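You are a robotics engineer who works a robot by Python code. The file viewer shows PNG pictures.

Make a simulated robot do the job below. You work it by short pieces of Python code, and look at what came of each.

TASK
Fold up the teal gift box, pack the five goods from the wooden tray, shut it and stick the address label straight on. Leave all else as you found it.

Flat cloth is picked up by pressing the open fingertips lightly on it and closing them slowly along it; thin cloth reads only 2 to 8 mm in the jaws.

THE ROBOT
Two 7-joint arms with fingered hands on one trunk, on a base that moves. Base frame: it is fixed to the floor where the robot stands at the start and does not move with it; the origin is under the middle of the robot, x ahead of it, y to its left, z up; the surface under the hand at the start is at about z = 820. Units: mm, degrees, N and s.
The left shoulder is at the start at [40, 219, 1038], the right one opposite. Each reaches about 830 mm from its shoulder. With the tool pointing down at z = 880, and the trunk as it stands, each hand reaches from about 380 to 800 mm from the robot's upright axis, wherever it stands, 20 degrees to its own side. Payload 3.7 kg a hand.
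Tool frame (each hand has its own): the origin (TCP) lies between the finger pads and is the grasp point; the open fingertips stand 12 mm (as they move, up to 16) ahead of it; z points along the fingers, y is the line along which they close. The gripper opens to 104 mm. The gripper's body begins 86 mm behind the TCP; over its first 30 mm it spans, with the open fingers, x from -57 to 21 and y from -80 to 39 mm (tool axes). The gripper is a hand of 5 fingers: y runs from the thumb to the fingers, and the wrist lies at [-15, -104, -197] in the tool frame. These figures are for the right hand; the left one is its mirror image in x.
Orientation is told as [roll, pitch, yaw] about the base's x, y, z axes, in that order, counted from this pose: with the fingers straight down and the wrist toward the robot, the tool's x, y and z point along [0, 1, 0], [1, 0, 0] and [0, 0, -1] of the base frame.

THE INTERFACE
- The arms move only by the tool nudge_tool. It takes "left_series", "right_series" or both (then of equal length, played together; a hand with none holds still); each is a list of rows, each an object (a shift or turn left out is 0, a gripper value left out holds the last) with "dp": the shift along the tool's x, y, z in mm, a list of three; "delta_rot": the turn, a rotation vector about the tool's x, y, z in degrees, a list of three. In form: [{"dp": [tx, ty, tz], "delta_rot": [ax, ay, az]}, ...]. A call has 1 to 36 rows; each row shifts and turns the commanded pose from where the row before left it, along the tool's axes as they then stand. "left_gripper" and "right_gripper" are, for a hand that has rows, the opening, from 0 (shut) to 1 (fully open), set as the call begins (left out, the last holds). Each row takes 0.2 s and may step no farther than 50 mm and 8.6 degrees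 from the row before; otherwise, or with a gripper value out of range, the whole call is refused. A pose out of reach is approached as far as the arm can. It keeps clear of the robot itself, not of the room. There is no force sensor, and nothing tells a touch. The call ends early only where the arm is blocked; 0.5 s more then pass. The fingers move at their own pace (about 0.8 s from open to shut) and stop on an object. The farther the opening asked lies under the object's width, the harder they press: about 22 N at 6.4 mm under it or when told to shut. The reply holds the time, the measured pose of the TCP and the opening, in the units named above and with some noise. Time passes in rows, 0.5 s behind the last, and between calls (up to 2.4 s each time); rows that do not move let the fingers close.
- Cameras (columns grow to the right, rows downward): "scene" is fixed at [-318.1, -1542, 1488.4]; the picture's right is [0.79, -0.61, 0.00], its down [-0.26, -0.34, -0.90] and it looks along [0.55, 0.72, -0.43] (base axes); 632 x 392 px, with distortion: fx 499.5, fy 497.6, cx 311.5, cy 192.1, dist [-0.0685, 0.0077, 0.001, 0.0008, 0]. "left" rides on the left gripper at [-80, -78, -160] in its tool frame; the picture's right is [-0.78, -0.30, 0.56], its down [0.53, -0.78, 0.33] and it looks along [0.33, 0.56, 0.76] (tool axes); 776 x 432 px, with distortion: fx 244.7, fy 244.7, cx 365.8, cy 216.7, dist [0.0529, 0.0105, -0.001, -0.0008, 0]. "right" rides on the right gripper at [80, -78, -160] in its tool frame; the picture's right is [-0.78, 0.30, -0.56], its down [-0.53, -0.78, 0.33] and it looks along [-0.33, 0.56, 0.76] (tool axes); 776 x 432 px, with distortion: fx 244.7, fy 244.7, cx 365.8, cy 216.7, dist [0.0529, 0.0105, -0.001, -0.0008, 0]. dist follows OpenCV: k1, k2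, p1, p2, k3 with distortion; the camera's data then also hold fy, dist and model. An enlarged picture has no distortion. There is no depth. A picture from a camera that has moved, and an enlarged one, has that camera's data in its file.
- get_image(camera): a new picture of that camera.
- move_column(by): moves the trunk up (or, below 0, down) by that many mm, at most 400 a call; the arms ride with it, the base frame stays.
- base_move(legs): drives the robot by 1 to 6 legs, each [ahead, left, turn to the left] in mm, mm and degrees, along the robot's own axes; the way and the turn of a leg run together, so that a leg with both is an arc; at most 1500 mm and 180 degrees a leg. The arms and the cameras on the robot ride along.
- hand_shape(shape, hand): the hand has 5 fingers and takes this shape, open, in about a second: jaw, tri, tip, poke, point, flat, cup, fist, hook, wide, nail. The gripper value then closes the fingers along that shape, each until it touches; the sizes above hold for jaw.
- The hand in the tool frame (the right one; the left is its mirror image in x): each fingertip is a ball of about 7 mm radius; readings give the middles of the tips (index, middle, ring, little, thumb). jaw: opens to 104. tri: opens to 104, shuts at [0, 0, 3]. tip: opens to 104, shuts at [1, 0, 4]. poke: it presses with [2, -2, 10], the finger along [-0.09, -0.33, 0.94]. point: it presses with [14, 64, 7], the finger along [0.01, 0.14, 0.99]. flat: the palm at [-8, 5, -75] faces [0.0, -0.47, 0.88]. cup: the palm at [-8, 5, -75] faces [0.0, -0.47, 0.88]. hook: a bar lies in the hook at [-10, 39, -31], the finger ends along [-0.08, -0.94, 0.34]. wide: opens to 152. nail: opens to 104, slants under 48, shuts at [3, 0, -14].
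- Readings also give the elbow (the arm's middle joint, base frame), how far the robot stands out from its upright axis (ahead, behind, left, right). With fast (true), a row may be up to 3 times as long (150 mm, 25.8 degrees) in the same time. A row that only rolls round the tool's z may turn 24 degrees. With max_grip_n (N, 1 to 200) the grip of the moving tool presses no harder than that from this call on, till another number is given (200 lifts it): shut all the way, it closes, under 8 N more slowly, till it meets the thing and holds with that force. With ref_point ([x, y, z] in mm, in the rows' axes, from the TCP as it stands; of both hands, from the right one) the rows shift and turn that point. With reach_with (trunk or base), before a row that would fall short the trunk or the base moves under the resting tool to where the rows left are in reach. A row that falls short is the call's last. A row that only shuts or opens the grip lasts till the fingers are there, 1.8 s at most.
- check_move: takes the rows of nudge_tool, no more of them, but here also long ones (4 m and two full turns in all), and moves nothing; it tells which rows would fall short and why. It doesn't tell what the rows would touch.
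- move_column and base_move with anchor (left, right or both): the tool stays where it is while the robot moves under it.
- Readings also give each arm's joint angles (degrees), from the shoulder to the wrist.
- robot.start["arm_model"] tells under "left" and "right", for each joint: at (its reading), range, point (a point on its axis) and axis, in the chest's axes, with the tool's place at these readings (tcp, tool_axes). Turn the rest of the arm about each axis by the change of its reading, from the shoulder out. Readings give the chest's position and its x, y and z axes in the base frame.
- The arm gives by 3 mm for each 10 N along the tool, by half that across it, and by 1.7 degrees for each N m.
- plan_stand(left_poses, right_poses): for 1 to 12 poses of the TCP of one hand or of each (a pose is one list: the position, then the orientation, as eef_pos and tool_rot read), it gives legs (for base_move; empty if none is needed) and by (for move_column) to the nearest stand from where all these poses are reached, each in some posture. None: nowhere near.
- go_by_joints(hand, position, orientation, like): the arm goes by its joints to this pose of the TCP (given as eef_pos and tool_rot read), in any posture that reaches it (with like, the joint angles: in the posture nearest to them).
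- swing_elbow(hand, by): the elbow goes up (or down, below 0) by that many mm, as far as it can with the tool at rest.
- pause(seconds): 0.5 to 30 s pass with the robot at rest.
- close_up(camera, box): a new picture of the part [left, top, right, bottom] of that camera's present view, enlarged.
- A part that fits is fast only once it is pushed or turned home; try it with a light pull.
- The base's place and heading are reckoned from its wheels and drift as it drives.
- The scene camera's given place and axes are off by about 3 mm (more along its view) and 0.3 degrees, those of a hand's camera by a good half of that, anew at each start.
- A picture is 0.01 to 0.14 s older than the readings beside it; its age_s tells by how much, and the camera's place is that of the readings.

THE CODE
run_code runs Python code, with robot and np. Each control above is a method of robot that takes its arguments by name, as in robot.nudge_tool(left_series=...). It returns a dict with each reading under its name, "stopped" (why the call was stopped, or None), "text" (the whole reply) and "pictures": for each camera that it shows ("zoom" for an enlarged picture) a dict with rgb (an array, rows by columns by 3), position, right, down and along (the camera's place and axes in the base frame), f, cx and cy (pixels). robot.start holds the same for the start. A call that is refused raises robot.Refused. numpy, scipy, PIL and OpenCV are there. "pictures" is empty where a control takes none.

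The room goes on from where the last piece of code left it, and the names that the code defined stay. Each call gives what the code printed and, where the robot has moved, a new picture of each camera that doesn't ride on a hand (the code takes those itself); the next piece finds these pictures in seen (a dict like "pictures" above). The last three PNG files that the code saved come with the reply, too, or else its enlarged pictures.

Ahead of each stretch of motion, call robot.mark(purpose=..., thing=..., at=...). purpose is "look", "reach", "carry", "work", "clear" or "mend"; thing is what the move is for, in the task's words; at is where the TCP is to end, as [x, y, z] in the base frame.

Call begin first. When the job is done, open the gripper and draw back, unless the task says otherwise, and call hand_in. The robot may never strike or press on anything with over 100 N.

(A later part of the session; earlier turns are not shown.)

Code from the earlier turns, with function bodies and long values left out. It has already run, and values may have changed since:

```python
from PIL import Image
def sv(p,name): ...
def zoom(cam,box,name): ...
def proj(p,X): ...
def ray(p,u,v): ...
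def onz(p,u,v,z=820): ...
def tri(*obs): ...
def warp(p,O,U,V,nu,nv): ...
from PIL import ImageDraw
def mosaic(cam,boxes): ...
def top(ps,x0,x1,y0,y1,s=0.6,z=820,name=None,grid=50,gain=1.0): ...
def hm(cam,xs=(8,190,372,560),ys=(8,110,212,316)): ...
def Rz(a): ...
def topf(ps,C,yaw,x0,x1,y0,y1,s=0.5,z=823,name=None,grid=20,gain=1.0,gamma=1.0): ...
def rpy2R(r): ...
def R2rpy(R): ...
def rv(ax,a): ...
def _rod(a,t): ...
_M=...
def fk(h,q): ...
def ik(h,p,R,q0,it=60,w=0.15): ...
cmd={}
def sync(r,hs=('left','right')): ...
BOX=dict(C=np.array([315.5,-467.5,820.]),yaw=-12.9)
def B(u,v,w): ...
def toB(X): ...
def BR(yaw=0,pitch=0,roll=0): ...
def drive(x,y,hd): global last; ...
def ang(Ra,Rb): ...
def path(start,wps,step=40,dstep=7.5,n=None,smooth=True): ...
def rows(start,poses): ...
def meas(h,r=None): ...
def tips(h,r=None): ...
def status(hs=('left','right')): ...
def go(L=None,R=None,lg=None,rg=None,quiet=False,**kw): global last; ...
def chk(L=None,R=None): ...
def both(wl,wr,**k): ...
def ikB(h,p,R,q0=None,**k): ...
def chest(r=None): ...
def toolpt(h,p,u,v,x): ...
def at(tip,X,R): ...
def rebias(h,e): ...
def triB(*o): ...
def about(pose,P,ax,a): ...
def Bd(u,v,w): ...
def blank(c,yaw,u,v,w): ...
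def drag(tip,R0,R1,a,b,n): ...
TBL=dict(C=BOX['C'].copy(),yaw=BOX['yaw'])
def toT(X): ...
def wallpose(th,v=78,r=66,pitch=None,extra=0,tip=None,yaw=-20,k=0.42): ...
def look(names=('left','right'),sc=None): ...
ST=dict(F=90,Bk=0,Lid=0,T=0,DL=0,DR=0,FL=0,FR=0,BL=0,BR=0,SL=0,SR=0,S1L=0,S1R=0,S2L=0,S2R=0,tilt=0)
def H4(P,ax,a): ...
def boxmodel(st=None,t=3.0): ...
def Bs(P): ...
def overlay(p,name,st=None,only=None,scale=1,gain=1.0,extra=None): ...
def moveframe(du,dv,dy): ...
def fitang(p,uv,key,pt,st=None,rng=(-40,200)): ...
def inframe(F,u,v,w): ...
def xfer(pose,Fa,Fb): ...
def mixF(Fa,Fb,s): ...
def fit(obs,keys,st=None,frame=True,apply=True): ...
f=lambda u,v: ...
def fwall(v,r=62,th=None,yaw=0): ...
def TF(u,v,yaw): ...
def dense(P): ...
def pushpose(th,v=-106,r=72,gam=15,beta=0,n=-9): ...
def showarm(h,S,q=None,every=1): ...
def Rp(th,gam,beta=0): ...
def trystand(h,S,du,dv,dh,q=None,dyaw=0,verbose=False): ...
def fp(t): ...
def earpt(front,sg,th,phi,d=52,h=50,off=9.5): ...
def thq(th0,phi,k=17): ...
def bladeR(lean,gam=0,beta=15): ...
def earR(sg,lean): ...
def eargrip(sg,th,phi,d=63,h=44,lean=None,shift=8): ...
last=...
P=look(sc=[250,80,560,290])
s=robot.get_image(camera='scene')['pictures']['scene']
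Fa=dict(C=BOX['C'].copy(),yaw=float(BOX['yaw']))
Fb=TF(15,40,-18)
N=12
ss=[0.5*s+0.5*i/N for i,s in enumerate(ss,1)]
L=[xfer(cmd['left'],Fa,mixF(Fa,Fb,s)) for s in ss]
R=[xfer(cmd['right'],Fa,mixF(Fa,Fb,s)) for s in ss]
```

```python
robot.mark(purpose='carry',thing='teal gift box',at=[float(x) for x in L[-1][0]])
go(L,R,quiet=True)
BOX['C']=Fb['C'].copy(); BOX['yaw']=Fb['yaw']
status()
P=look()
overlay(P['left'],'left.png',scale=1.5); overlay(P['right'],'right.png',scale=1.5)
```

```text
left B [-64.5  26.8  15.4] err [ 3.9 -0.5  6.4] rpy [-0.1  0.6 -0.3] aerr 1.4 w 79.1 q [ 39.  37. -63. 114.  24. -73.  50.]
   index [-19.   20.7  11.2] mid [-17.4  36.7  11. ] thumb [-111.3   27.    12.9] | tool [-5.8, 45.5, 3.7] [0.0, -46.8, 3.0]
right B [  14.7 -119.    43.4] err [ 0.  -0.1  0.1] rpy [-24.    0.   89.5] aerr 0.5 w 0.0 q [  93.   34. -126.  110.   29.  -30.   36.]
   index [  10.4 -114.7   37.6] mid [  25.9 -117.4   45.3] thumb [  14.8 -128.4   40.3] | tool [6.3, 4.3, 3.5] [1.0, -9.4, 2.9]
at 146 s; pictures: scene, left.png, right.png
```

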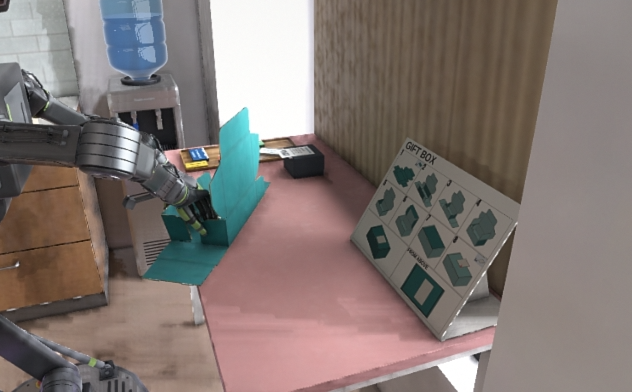

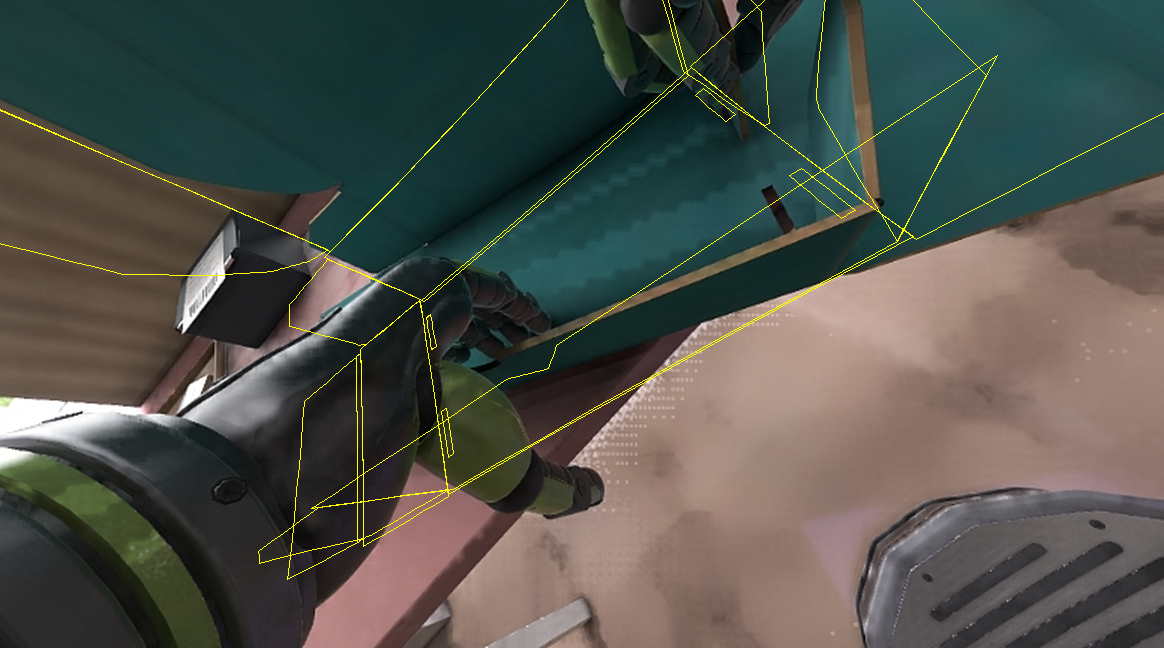

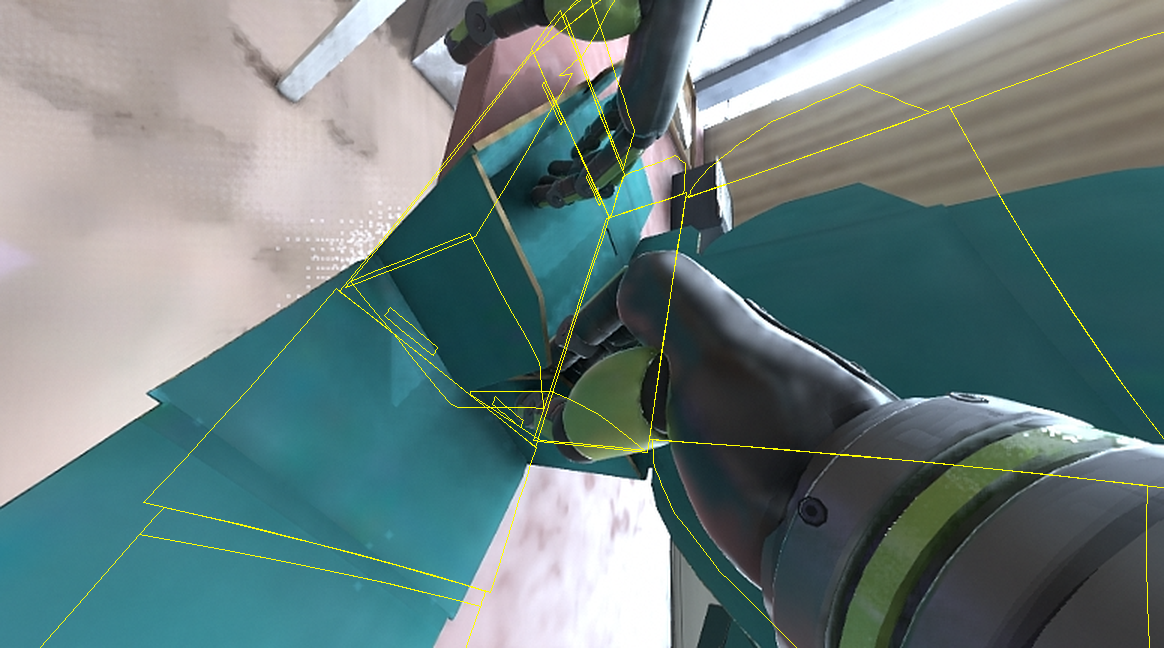

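```python
obs=[(P['right'],f(148,393),'SR',1),(P['right'],f(453,617),'SR',2),(P['right'],f(528,465),'SR',3),(P['right'],f(473,150),'F',1),(P['left'],f(878,203),'F',1),(P['left'],f(338,186),'Bk',2)]
fit(obs,['F','Bk'])
overlay(P['left'],'left.png',scale=1.5); overlay(P['right'],'right.png',scale=1.5)
print(toT(BOX['C']),BOX['yaw']-TBL['yaw']); status()
```

```text
frame [ 27.3   1.  -13.2] {'F': np.float64(74.9), 'Bk': np.float64(88.7)} res mm [ 1.5 -1.4  0.7 -1.1 -1.1  0.9  1.2 -0.8  2.  -1.   2.3  0.4]
[41.2 32.5  0. ] -31.22364873148213
left B [-95.2   4.1  15.4] err [3.9 0.4 6.4] rpy [-0.1  0.6 12.9] aerr 1.4 w 79.1 q [ 39.  37. -63. 114.  24. -73.  50.]
   index [-49.6   8.6  11.2] mid [-51.6  24.6  11. ] thumb [-140.8   -6.4   12.9] | tool [-5.8, 45.5, 3.7] [0.0, -46.8, 3.0]
right B [  15.2 -119.7   43.4] err [ 0.  -0.1  0.1] rpy [-24.    0.  102.7] aerr 0.5 w 0.0 q [  93.   34. -126.  110.   29.  -30.   36.]
   index [  10.  -116.5   37.6] mid [  25.7 -115.6   45.3] thumb [  17.5 -128.8   40.3] | tool [6.3, 4.3, 3.5] [1.0, -9.4, 2.9]
at 146 s; pictures: left.png, right.png
```

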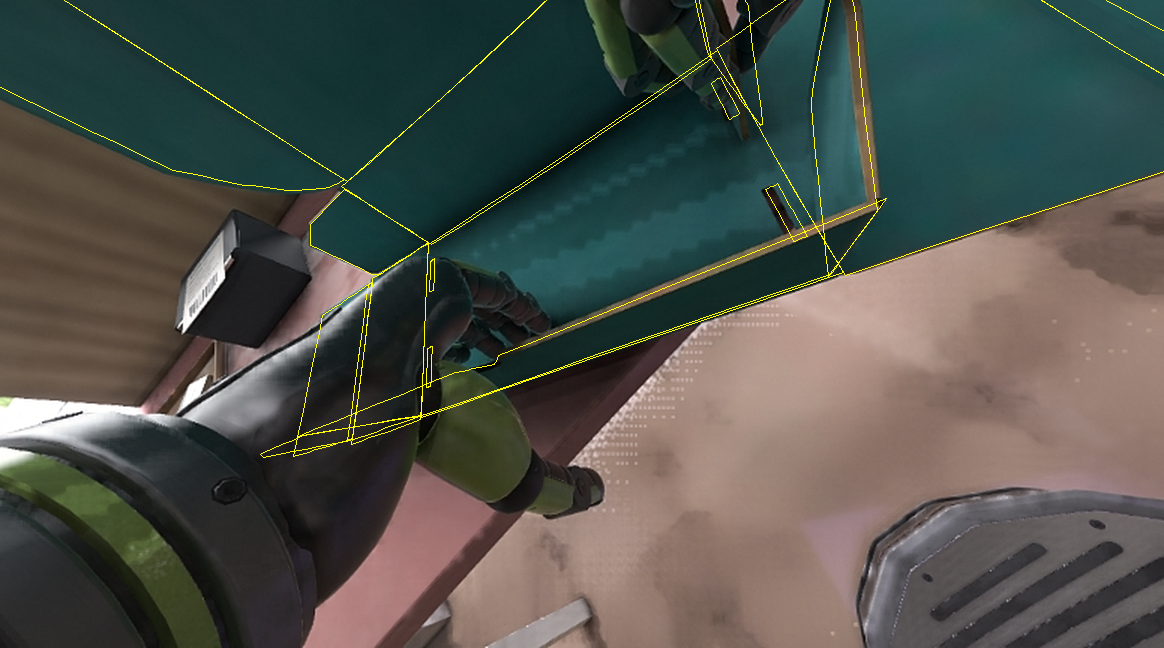

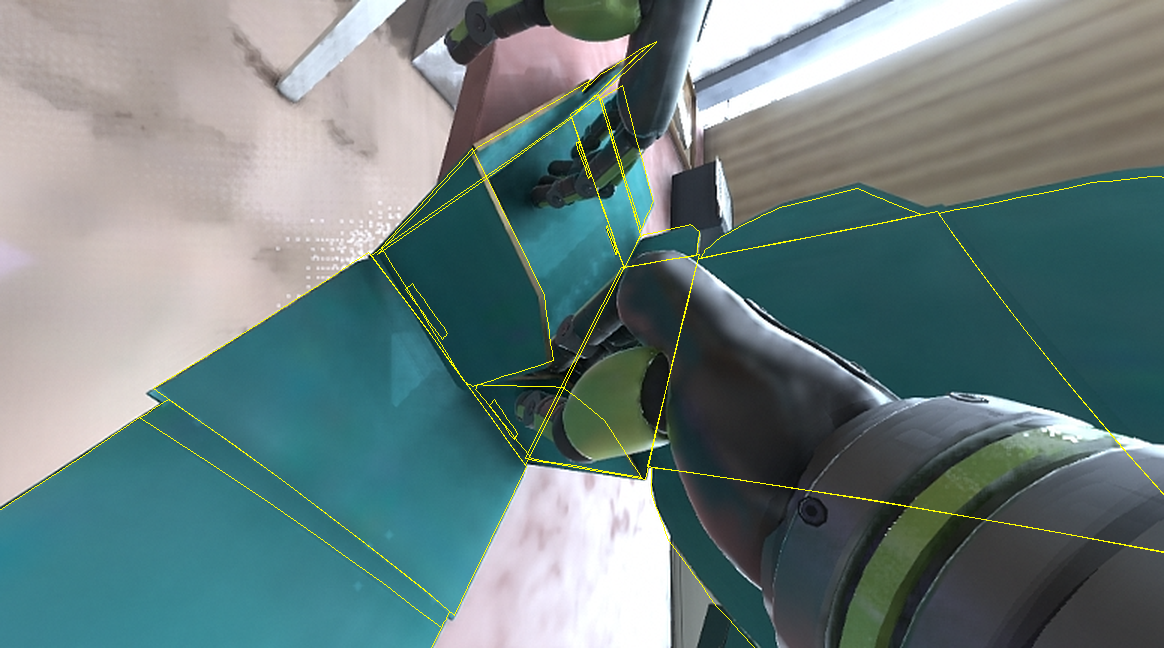

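```python
z=zoom('right',[250,0,560,172],'z1.png')
pL,RL=meas('left')
im,ok=warp(P['right'],pL+RL@np.array([-6,-100,-160]),RL@[0,0.3,0],RL@[0,0,0.3],667,640)
I=Image.fromarray(np.clip(im*1.6,0,255).astype(np.uint8));D=ImageDraw.Draw(I)
for y in range(-100,101,20):
    for zz in range(-160,30,20):
        u=(y+100)/0.3;v=(zz+160)/0.3;D.line([u-2,v,u+2,v],fill='yellow');D.line([u,v-2,u,v+2],fill='yellow')
    D.text(((y+100)/0.3,2),str(y))
for zz in range(-160,30,20): D.text((2,(zz+160)/0.3),str(zz))
I.save('z2.png')
z=zoom('scene',[130,140,290,280],'z3.png')
```

```text
at 146 s; pictures: z1.png, z2.png, z3.png
```

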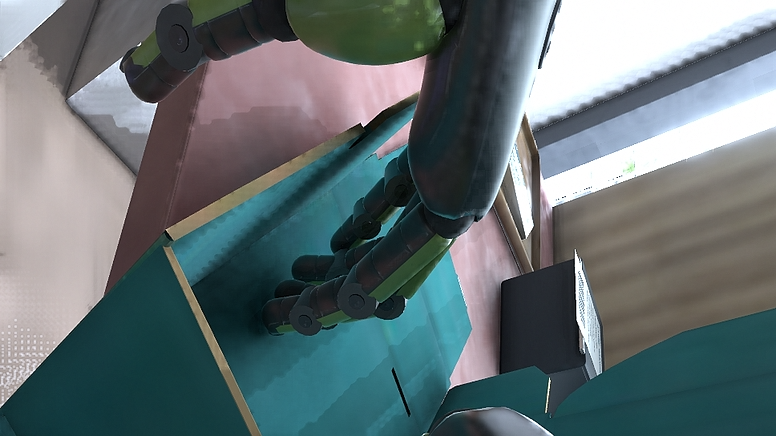

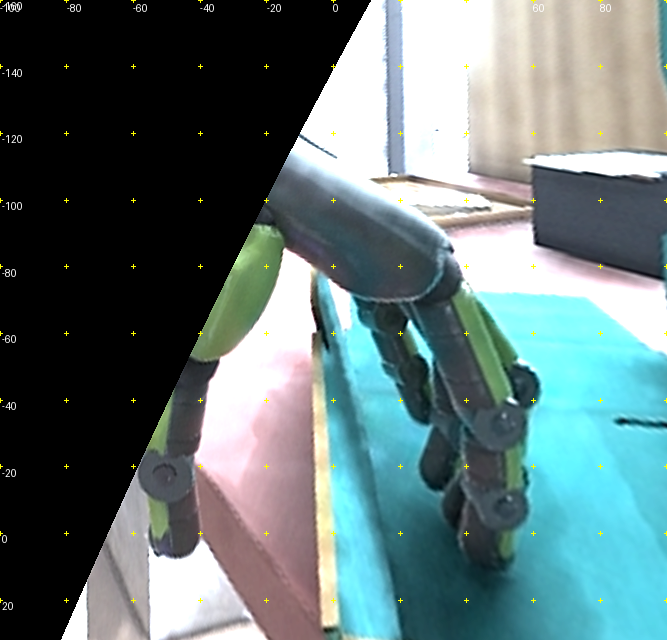

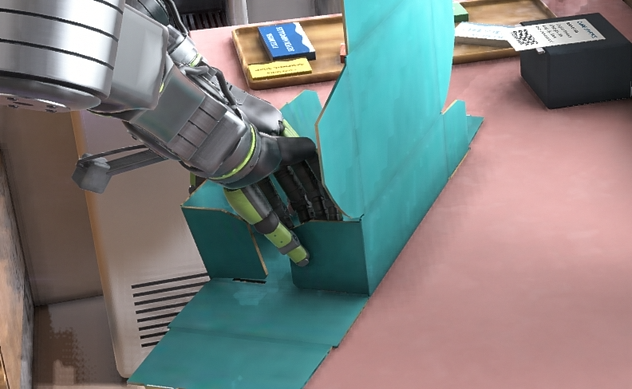

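```python
def ORI(yaw,lean=0,roll=0): return Rz(BOX['yaw'])@rv([1,0,0],roll)@rv([0,1,0],lean)@rpy2R([0,0,yaw])
IL=np.array([-6,33,3.7])
def hook(phi,d=56,h=50,off=9,yaw=-12,lean=-20,roll=-15): return at(IL,B(*earpt(0,1,91,phi,d=d,h=h,off=off)),ORI(yaw,lean,roll))
w1=(B(-97,8,100),ORI(10,0,0))
w2=at(IL,B(10,160,118),ORI(-4,-12,-8))
w3=at(IL,B(96,196,100),ORI(-12,-20,-15))
w4=hook(0,off=21)
L1=path(cmd['left'],[w1,w2,w3,w4])
pr=cmd['right']; R1=[(pr[0]+Bd(-1,0,-4.5),pr[1]),(pr[0]+Bd(-2,0,-9),pr[1])]
L2=[hook(p) for p in np.linspace(0,130,12)]
r=chk(L1+L2,R1); showarm('left',L1+L2,every=3)
for p,R_ in L1: print(toB(p+R_@IL).round(),toB(p+R_@np.array([0,-34,3])).round())
```

```text
every row is in reach
left fingertips at the last pose, as now bent (base frame): [[304.0, -370.0, 876.0], [318.0, -362.0, 873.0], [331.0, -352.0, 874.0], [345.0, -339.0, 884.0], [259.0, -296.0, 841.0]]
right fingertips at the last pose, as now bent (base frame): [[128.0, -483.0, 848.0], [139.0, -493.0, 856.0], [148.0, -503.0, 866.0], [156.0, -507.0, 883.0], [124.0, -496.0, 851.0]]
0 [-99.   4.  55.] [ 44.  39. -64. 118.  30. -78.  50.] 0.0 elbow [-248.  400.  209.] wrist [-130.  135.  254.]
3 [-88.  33. 107.] [ 53.  46. -65. 120.  41. -68.  46.] 0.0 elbow [-244.  435.  257.] wrist [-112.  175.  297.]
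6 [-37. 148. 113.] [ 57.  51. -62.  94.  70. -44.   9.] 0.0 elbow [-251.  453.  280.] wrist [-12. 283. 285.]
9 [ 56. 207.  97.] [ 58.  31. -50.  52.  99. -46. -42.] 0.0 elbow [-191.  368.  254.] wrist [ 98. 322. 240.]
12 [ 57. 189.  41.] [ 51.  25. -39.  47.  96. -46. -52.] 0.0 elbow [-201.  341.  216.] wrist [ 89. 312. 178.]
15 [ 23. 184.  41.] [ 43.  31. -35.  60.  92. -46. -46.] 0.0 elbow [-233.  368.  197.] wrist [ 57. 325. 178.]
18 [ -2. 160.  40.] [ 37.  34. -34.  72.  87. -44. -38.] 0.0 elbow [-262.  386.  183.] wrist [ 23. 317. 177.]
21 [ -9. 126.  40.] [ 33.  35. -34.  80.  80. -42. -30.] 0.0 elbow [-276.  389.  174.] wrist [  0. 291. 177.]
23 [ -1. 104.  40.] [ 33.  33. -36.  82.  75. -41. -25.] 0.0 elbow [-275.  382.  169.] wrist [ -4. 269. 177.]
[-65.   5.  50.] [-132.   -2.   53.]
[-64.   7.  86.] [-131.    0.   88.]
[-62.  10.  99.] [-129.    6.   99.]
[-55.  30. 105.] [-122.   29.  102.]
[-41.  65. 110.] [-108.   66.  104.]
[-24. 104. 114.] [-90. 109. 105.]
[ -4. 141. 117.] [-70. 148. 104.]
[ 18. 167. 118.] [-47. 177. 103.]
[ 54. 187. 115.] [-10. 198.  95.]
[ 87. 197. 106.] [ 26. 210.  82.]
[ 99. 192.  89.] [ 39. 206.  64.]
[ 99. 178.  52.] [ 38. 192.  26.]
at 146 s; pictures: scene
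```

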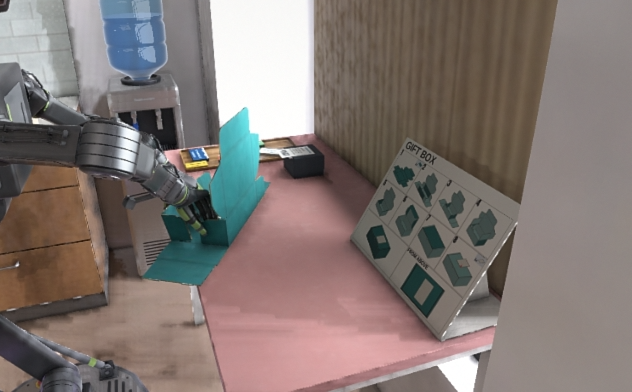

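```python
robot.mark(purpose='reach',thing='left back ear of the gift box',at=[float(x) for x in L1[-1][0]])
go(L1,R1,lg=0.5)
robot.mark(purpose='work',thing='left back ear of the gift box',at=[float(x) for x in L2[6][0]])
go(L2[:7])
P=look()
ST['BL']=75;ST['Bk']=92;ST['BR']=92
overlay(P['left'],'left.png',scale=1.5); overlay(P['right'],'right.png',scale=1.5)
```

```text
left B [ 71.8 189.1  44.3] err [3.1 0.1 2.6] rpy [-11.8 -22.4  -6.5] aerr 0.6 w 52.4 q [ 53.  24. -40.  44.  97. -46. -53.]
   index [102.7 179.   53.8] mid [105.2 195.2  52. ] thumb [ 43.1 191.6  29.3] | tool [-5.7, 33.0, 4.6] [-0.1, -32.4, 3.0]
right B [  15.8 -118.1   42.5] err [2.7 1.5 8.2] rpy [-24.5  -0.3 102.9] aerr 0.7 w 0.0 q [  93.   34. -126.  110.   27.  -29.   37.]
   index [  10.7 -114.9   36.7] mid [  26.3 -113.5   43.8] thumb [  18.8 -126.7   39.8] | tool [6.3, 4.3, 3.5] [0.2, -9.0, 2.8]
left B [ -2.1 160.9  40.9] err [0.2 1.1 0.5] rpy [-11.7 -22.4  -6.3] aerr 0.8 w 51.8 q [ 40.  38. -43.  73.  93. -38. -37.]
   index [ 28.7 150.6  49.9] mid [ 31.3 167.1  48.7] thumb [-30.8 163.3  25.9] | tool [-6.0, 32.8, 5.1] [-0.1, -32.4, 3.0]
at 151 s; pictures: scene, left.png, right.png
```

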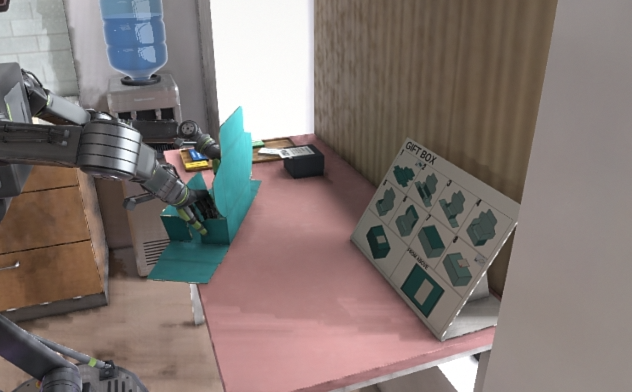

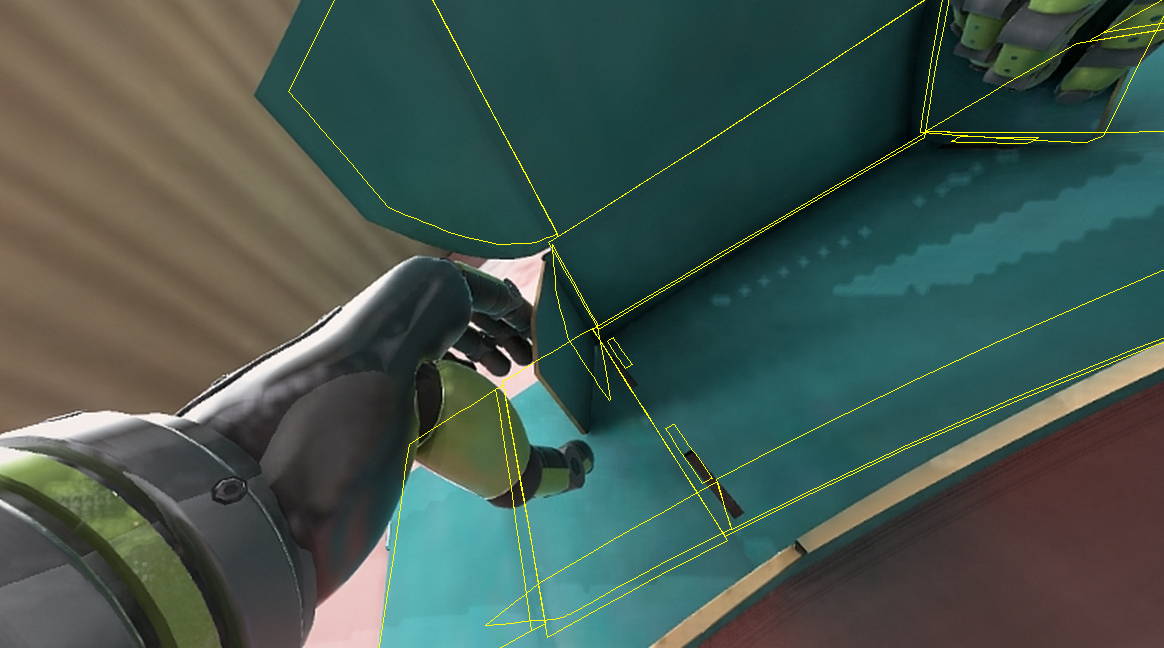

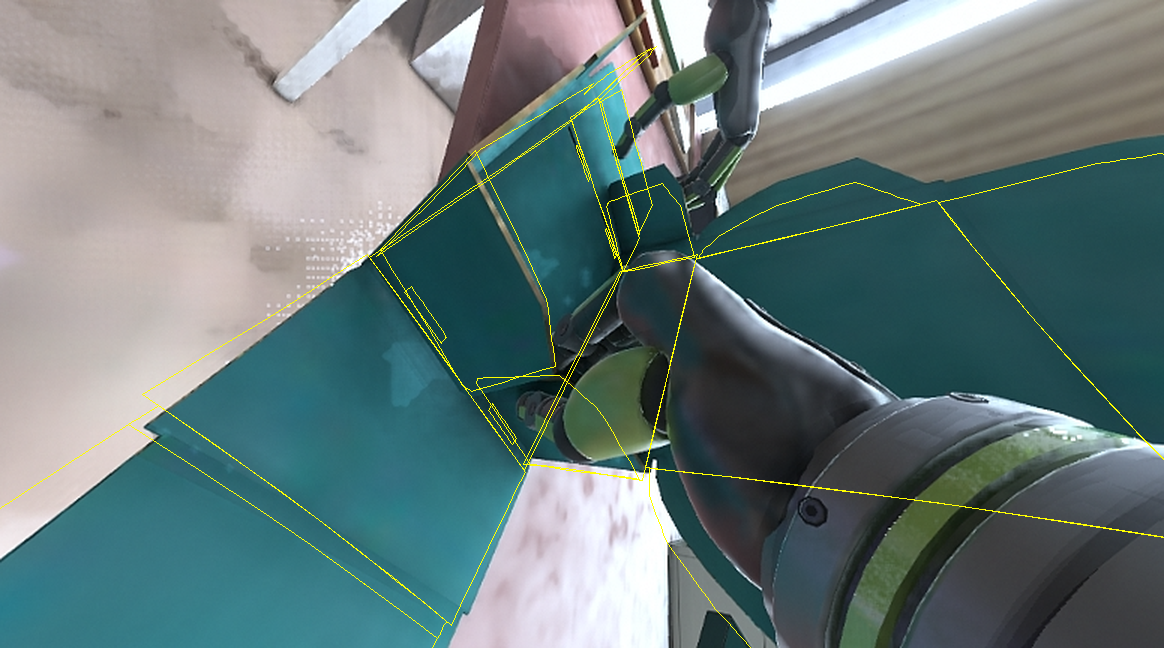

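```python
obs=[(P['right'],f(145,427),'SR',1),(P['right'],f(468,613),'SR',2),(P['right'],f(527,464),'SR',3),(P['right'],f(470,153),'F',1),(P['left'],f(714,483),'slotL-1',None),(P['left'],f(546,252),'Bk',2),(P['left'],f(585,433),'BL',2),(P['left'],f(536,372),'BL',3)]
fit(obs,['F','Bk','BL'])
overlay(P['left'],'left.png',scale=1.5); overlay(P['right'],'right.png',scale=1.5)
print(toT(BOX['C']),BOX['yaw']-TBL['yaw']); status()
```

```text
frame [-8.7  0.4  4.3] {'F': np.float64(74.1), 'Bk': np.float64(90.5), 'BL': np.float64(59.1)} res mm [-0.2 -0.4 -1.2 -0.1  1.7 -0.7 -0.8  0.7  0.6 -1.2  0.   2.4 -0.4 -0.4  0.3 -0.6]
[34.  37.4  0. ] -26.949149477111135
left B [ 18.6 159.5  40.9] err [0.3 1.1 0.5] rpy [-11.7 -22.4 -10.6] aerr 0.8 w 51.8 q [ 40.  38. -43.  73.  93. -38. -37.]
   index [ 48.5 146.9  49.9] mid [ 52.3 163.3  48.7] thumb [ -9.9 164.1  25.9] | tool [-6.0, 32.8, 5.1] [-0.1, -32.4, 3.0]
right B [  14.1 -118.9   41.5] err [1.2 2.4 7.2] rpy [-24.6  -0.3  98.8] aerr 0.7 w 0.0 q [  92.   34. -126.  110.   27.  -29.   37.]
   index [   7.8 -116.5   35. ] mid [  24.9 -115.    42.8] thumb [  16.5 -127.6   38.8] | tool [8.1, 3.3, 3.5] [0.2, -9.0, 2.8]
at 151 s; pictures: left.png, right.png
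```

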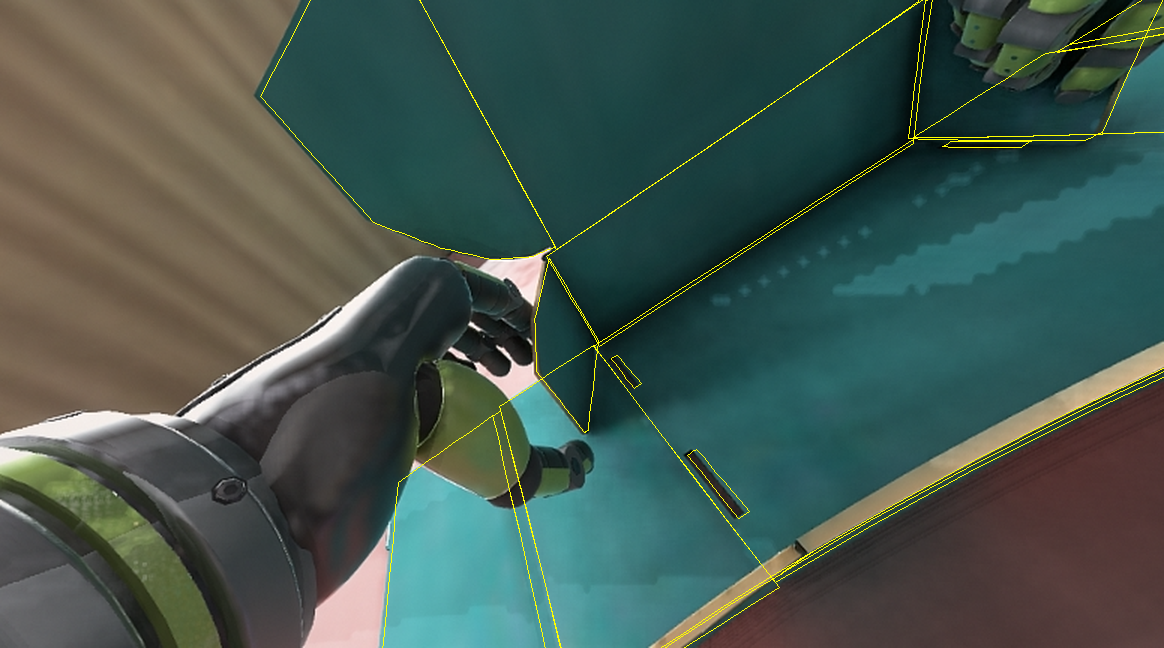

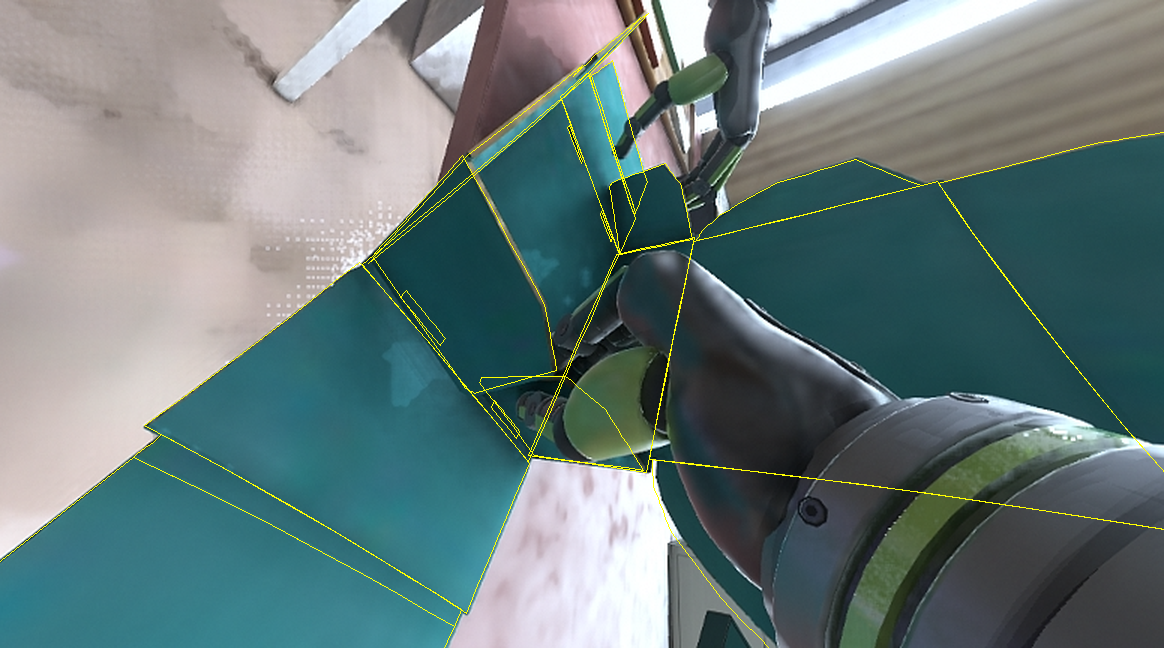

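```python
L2=[hook(p,d=58,yaw=-12-0.1*(p-60)) for p in (72,85,98,110,122,135)]
wa=at(IL,B(14,108,100),ORI(-35,-22,-8))
wb=(B(12,130,100),ORI(-75,-24,0))
L3=path(L2[-1],[wa,wb])
r=chk(L2+L3)
for p,R_ in L3: print(toB(p+R_@IL).round(),toB(p+R_@np.array([0,-34,3])).round(),toB(p+R_@np.array([43,36,-14])).round(),toB(p+R_@np.array([57,39,-80])).round())
if 'fall short' not in r['text']:
    robot.mark(purpose='work',thing='left back ear of the gift box',at=[float(x) for x in L2[-1][0]])
    go(L2+L3)
    P=look(); ST['BL']=70
    overlay(P['left'],'left.png',scale=1.5); overlay(P['right'],'right.png',scale=1.5)
```

```text
every row is in reach
left fingertips at the last pose, as now bent (base frame): [[281.0, -335.0, 917.0], [294.0, -342.0, 926.0], [306.0, -348.0, 935.0], [315.0, -353.0, 952.0], [318.0, -280.0, 914.0]]
[22. 98. 75.] [-32. 127.  48.] [ 38. 146.  90.] [ 23. 171. 151.]
[ 16. 106.  94.] [-35. 142.  68.] [ 35. 151. 113.] [ 20. 172. 175.]
[ 14. 108. 100.] [-33. 150.  76.] [ 37. 149. 123.] [ 22. 167. 187.]
[ 14. 107. 102.] [-28. 155.  80.] [ 40. 144. 127.] [ 26. 159. 192.]
[ 13. 106. 102.] [-23. 160.  83.] [ 43. 139. 130.] [ 30. 151. 196.]
[ 13. 105. 102.] [-18. 163.  86.] [ 45. 132. 133.] [ 32. 142. 198.]
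[ 13. 103. 101.] [-11. 165.  89.] [ 48. 125. 134.] [ 35. 132. 200.]
[ 14. 101. 100.] [ -4. 165.  91.] [ 50. 116. 134.] [ 37. 120. 200.]
[16. 97. 98.] [  5. 163.  94.] [ 53. 106. 133.] [ 39. 107. 200.]
left B [ 11.4 129.4 100.7] err [-0.6 -0.6  0.7] rpy [ 23.1  -6.6 -76.1] aerr 0.6 w 52.0 q [ 56.  35. -48.  70.  98. -70. -91.]
   index [15.5 96.1 97.7] mid [ 30.7  99.1 105.1] thumb [  3.7 162.9  94.4] | tool [-6.4, 32.8, 4.7] [-0.3, -34.8, 2.4]
at 155 s; pictures: scene, left.png, right.png
```

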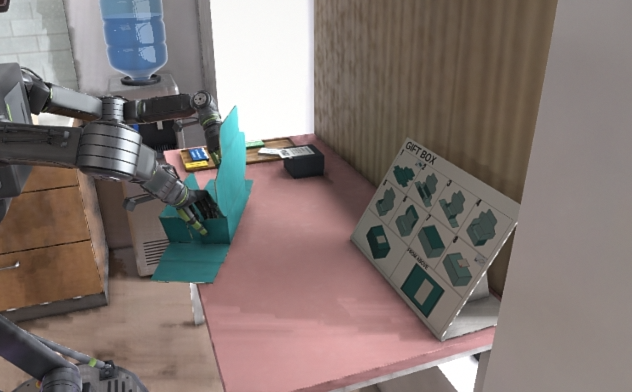

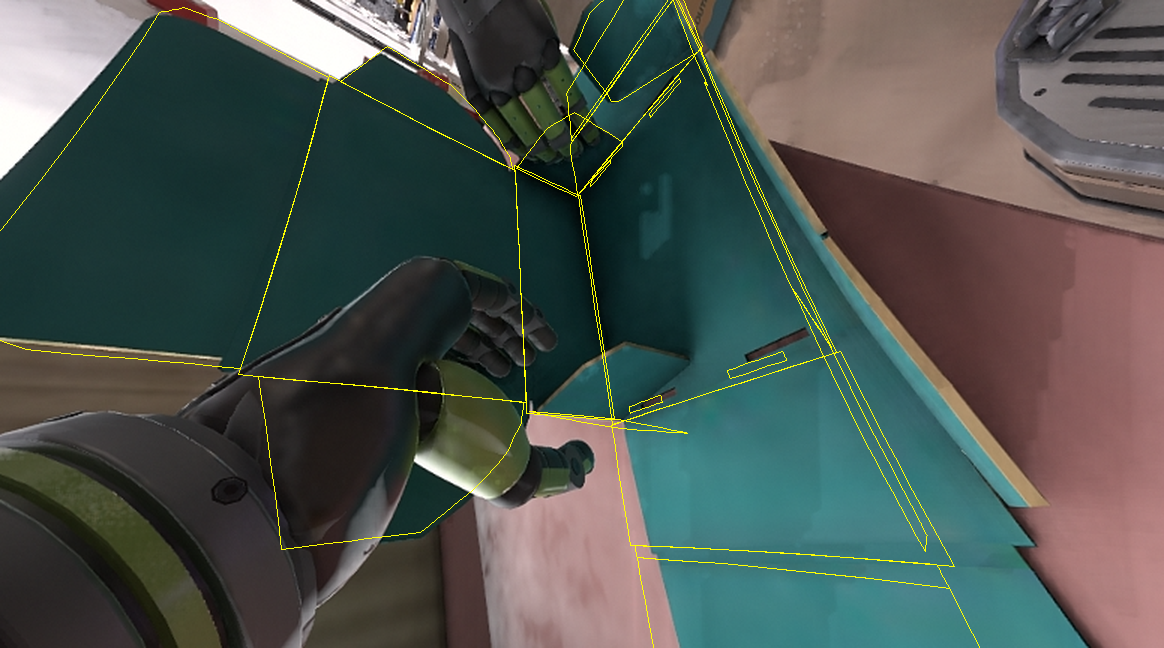

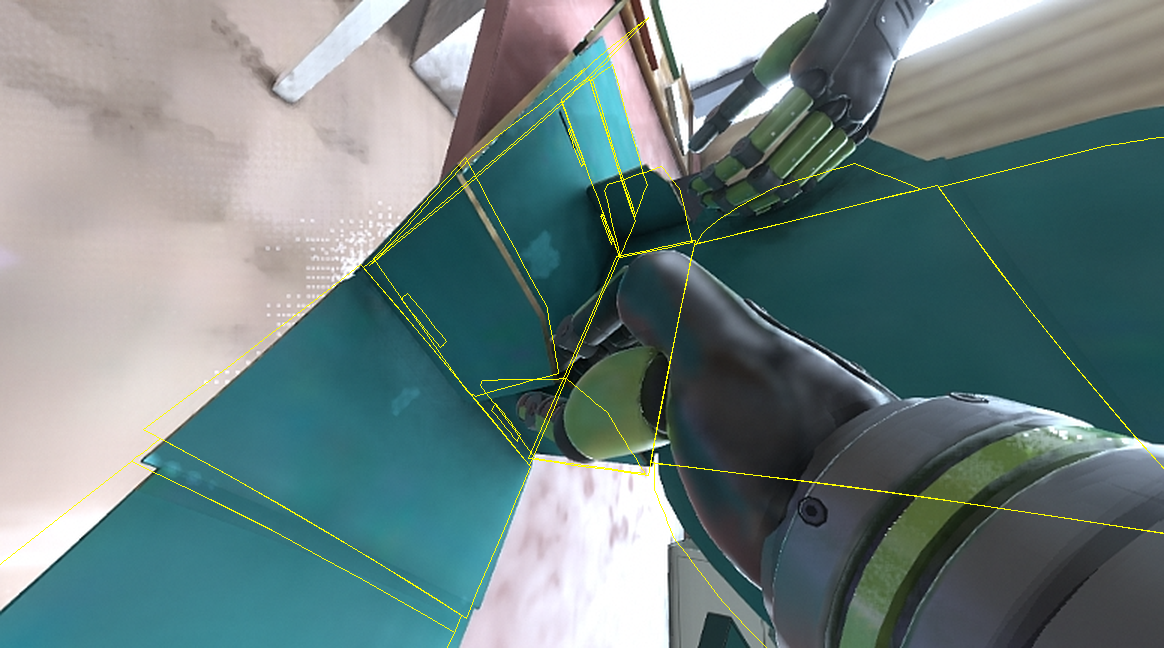

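```python
obs=[(P['right'],f(141,462),'SR',1),(P['right'],f(481,606),'SR',2),(P['right'],f(533,457),'SR',3),(P['right'],f(459,166),'F',1),(P['left'],f(777,344),'slotL-1',None),(P['left'],f(1034,546),'SL',1),(P['left'],f(530,413),'Bk',2),(P['left'],f(690,357),'BL',2),(P['left'],f(626,343),'BL',3),(P['right'],f(646,166),'BL',3)]
fit(obs,['F','Bk','BL'],st={'BL':105})
overlay(P['left'],'left.png',scale=1.5); overlay(P['right'],'right.png',scale=1.5)
print(toT(BOX['C']),BOX['yaw']-TBL['yaw']); status(('left',))
```

```text
frame [-7.1 -1.   3.8] {'F': np.float64(73.4), 'Bk': np.float64(90.4), 'BL': np.float64(102.8)} res mm [ 0.6  0.2 -2.   2.7  0.3  2.5 -0.7  0.6  1.3  2.7  1.4  0.9  5.3 -0.1  0.   0.9  0.3  0.8  1.8  2.3]
[27.2 39.7  0. ] -23.182691749352045
left B [ 27.  129.  100.7] err [-0.7 -0.5  0.7] rpy [ 23.1  -6.6 -79.8] aerr 0.6 w 52.0 q [ 56.  35. -48.  70.  98. -70. -91.]
   index [29.  95.4 97.7] mid [ 44.3  97.4 105.1] thumb [ 21.6 162.8  94.4] | tool [-6.4, 32.8, 4.7] [-0.3, -34.8, 2.4]
at 155 s; pictures: left.png, right.png
```

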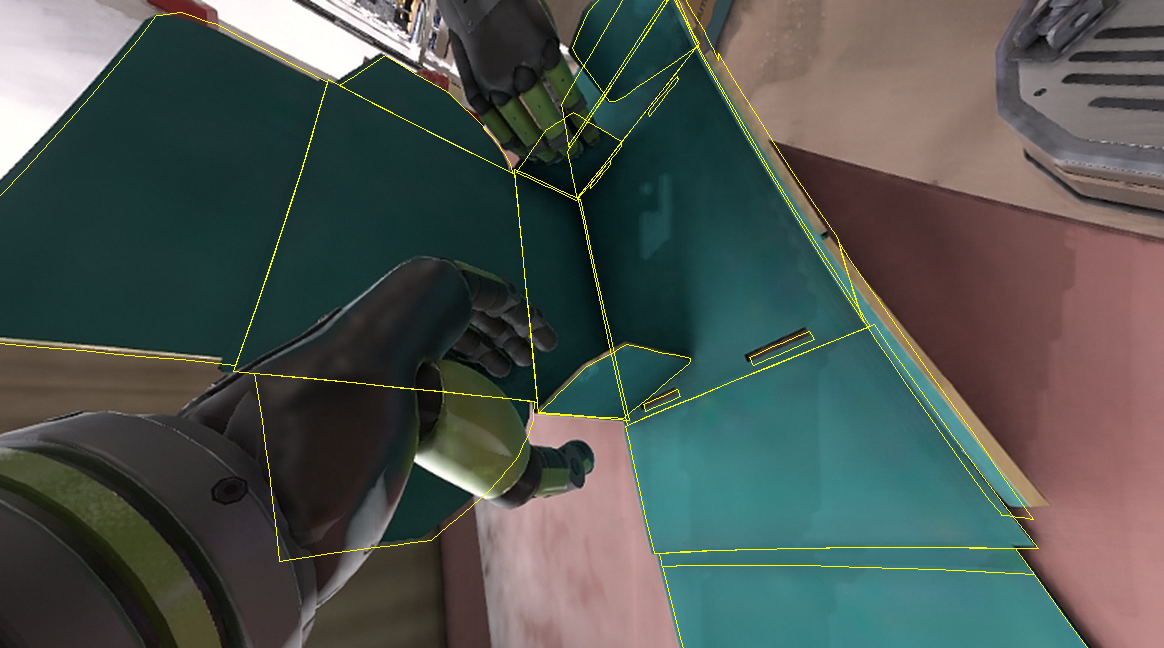

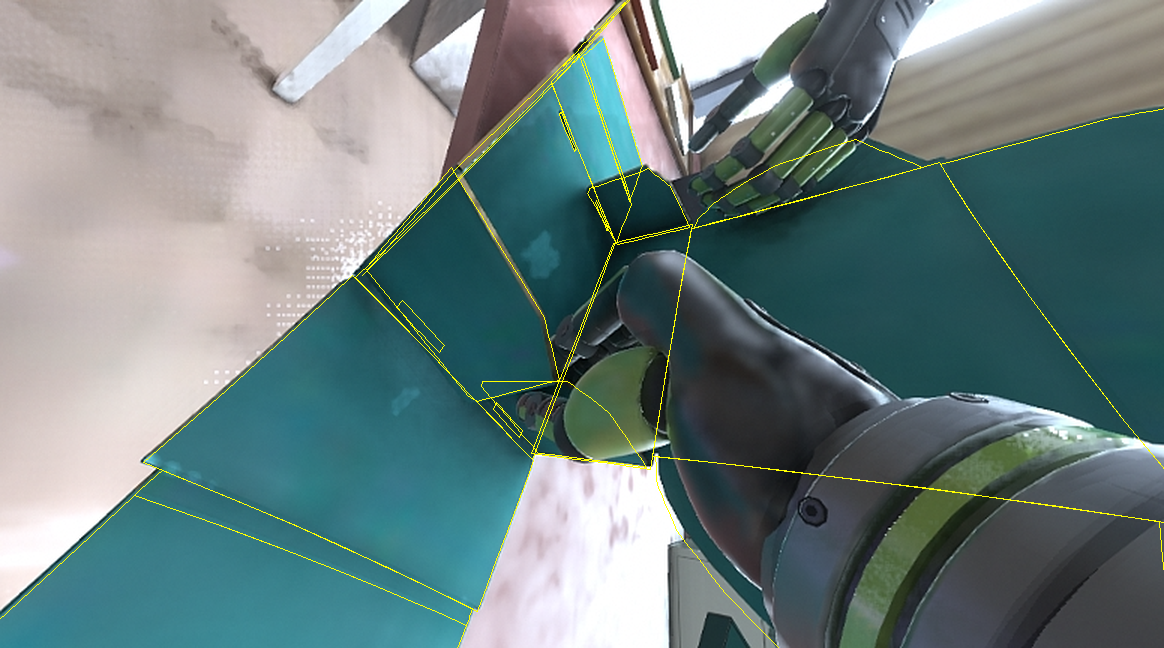

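```python
def grabL(phi,d=62,h=44,yaw=-70,lean=-24,shift=7):
    Pp=earpt(0,1,90.5,phi,d=d,h=h,off=-shift); return (B(*Pp),ORI(yaw,lean))
g=grabL(116)
gm=(g[0]+Bd(-8,12,32),ORI(-74,-24))
L4=path(cmd['left'],[gm,g],step=25)
for p,R_ in L4: print(toB(p).round(),toB(p+R_@IL).round(),toB(p+R_@np.array([0,-34,3])).round(),toB(p+R_@np.array([43,36,-14])).round())
r=chk(L4)
robot.mark(purpose='reach',thing='left back ear of the gift box',at=[float(x) for x in g[0]])
go(L4)
go([g],lg=0.0,max_grip_n=25)
P=look(); ST['BL']=116
overlay(P['left'],'left.png',scale=1.5); overlay(P['right'],'right.png',scale=1.5)
```

```text
[ 18. 108.  86.] [22. 75. 84.] [ 12. 141.  80.] [ 59.  84. 120.]
[20. 97. 68.] [25. 64. 67.] [ 12. 130.  62.] [ 62.  75. 102.]
[26. 89. 45.] [33. 56. 44.] [ 17. 121.  38.] [68. 70. 79.]
every row is in reach
left fingertips at the last pose, as now bent (base frame): [[257.0, -368.0, 864.0], [272.0, -373.0, 871.0], [285.0, -377.0, 881.0], [294.0, -379.0, 898.0], [287.0, -307.0, 858.0]]
left B [26.  86.8 46.3] err [ 0.  -2.3  1.3] rpy [ 22.6  -8.4 -71.6] aerr 0.4 w 52.2 q [ 48.  34. -51.  77.  91. -56. -81.]
   index [32.6 53.7 44.4] mid [47.5 58.1 51.6] thumb [ 15.8 119.3  38.9] | tool [-6.4, 32.8, 4.7] [-0.3, -34.8, 2.4]
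left B [26.5 86.8 46.5] err [ 0.6 -2.2  1.5] rpy [ 22.6  -8.4 -71.1] aerr 0.6 w 0.1 q [ 48.  34. -51.  77.  91. -56. -80.]
   index [21.6 85.1 41.7] mid [34.7 91.8 46.6] thumb [21.4 99.6 43.4] | tool [-6.7, -0.7, 2.4] [-1.1, -14.0, 0.7]
at 159 s; pictures: scene, left.png, right.png
```

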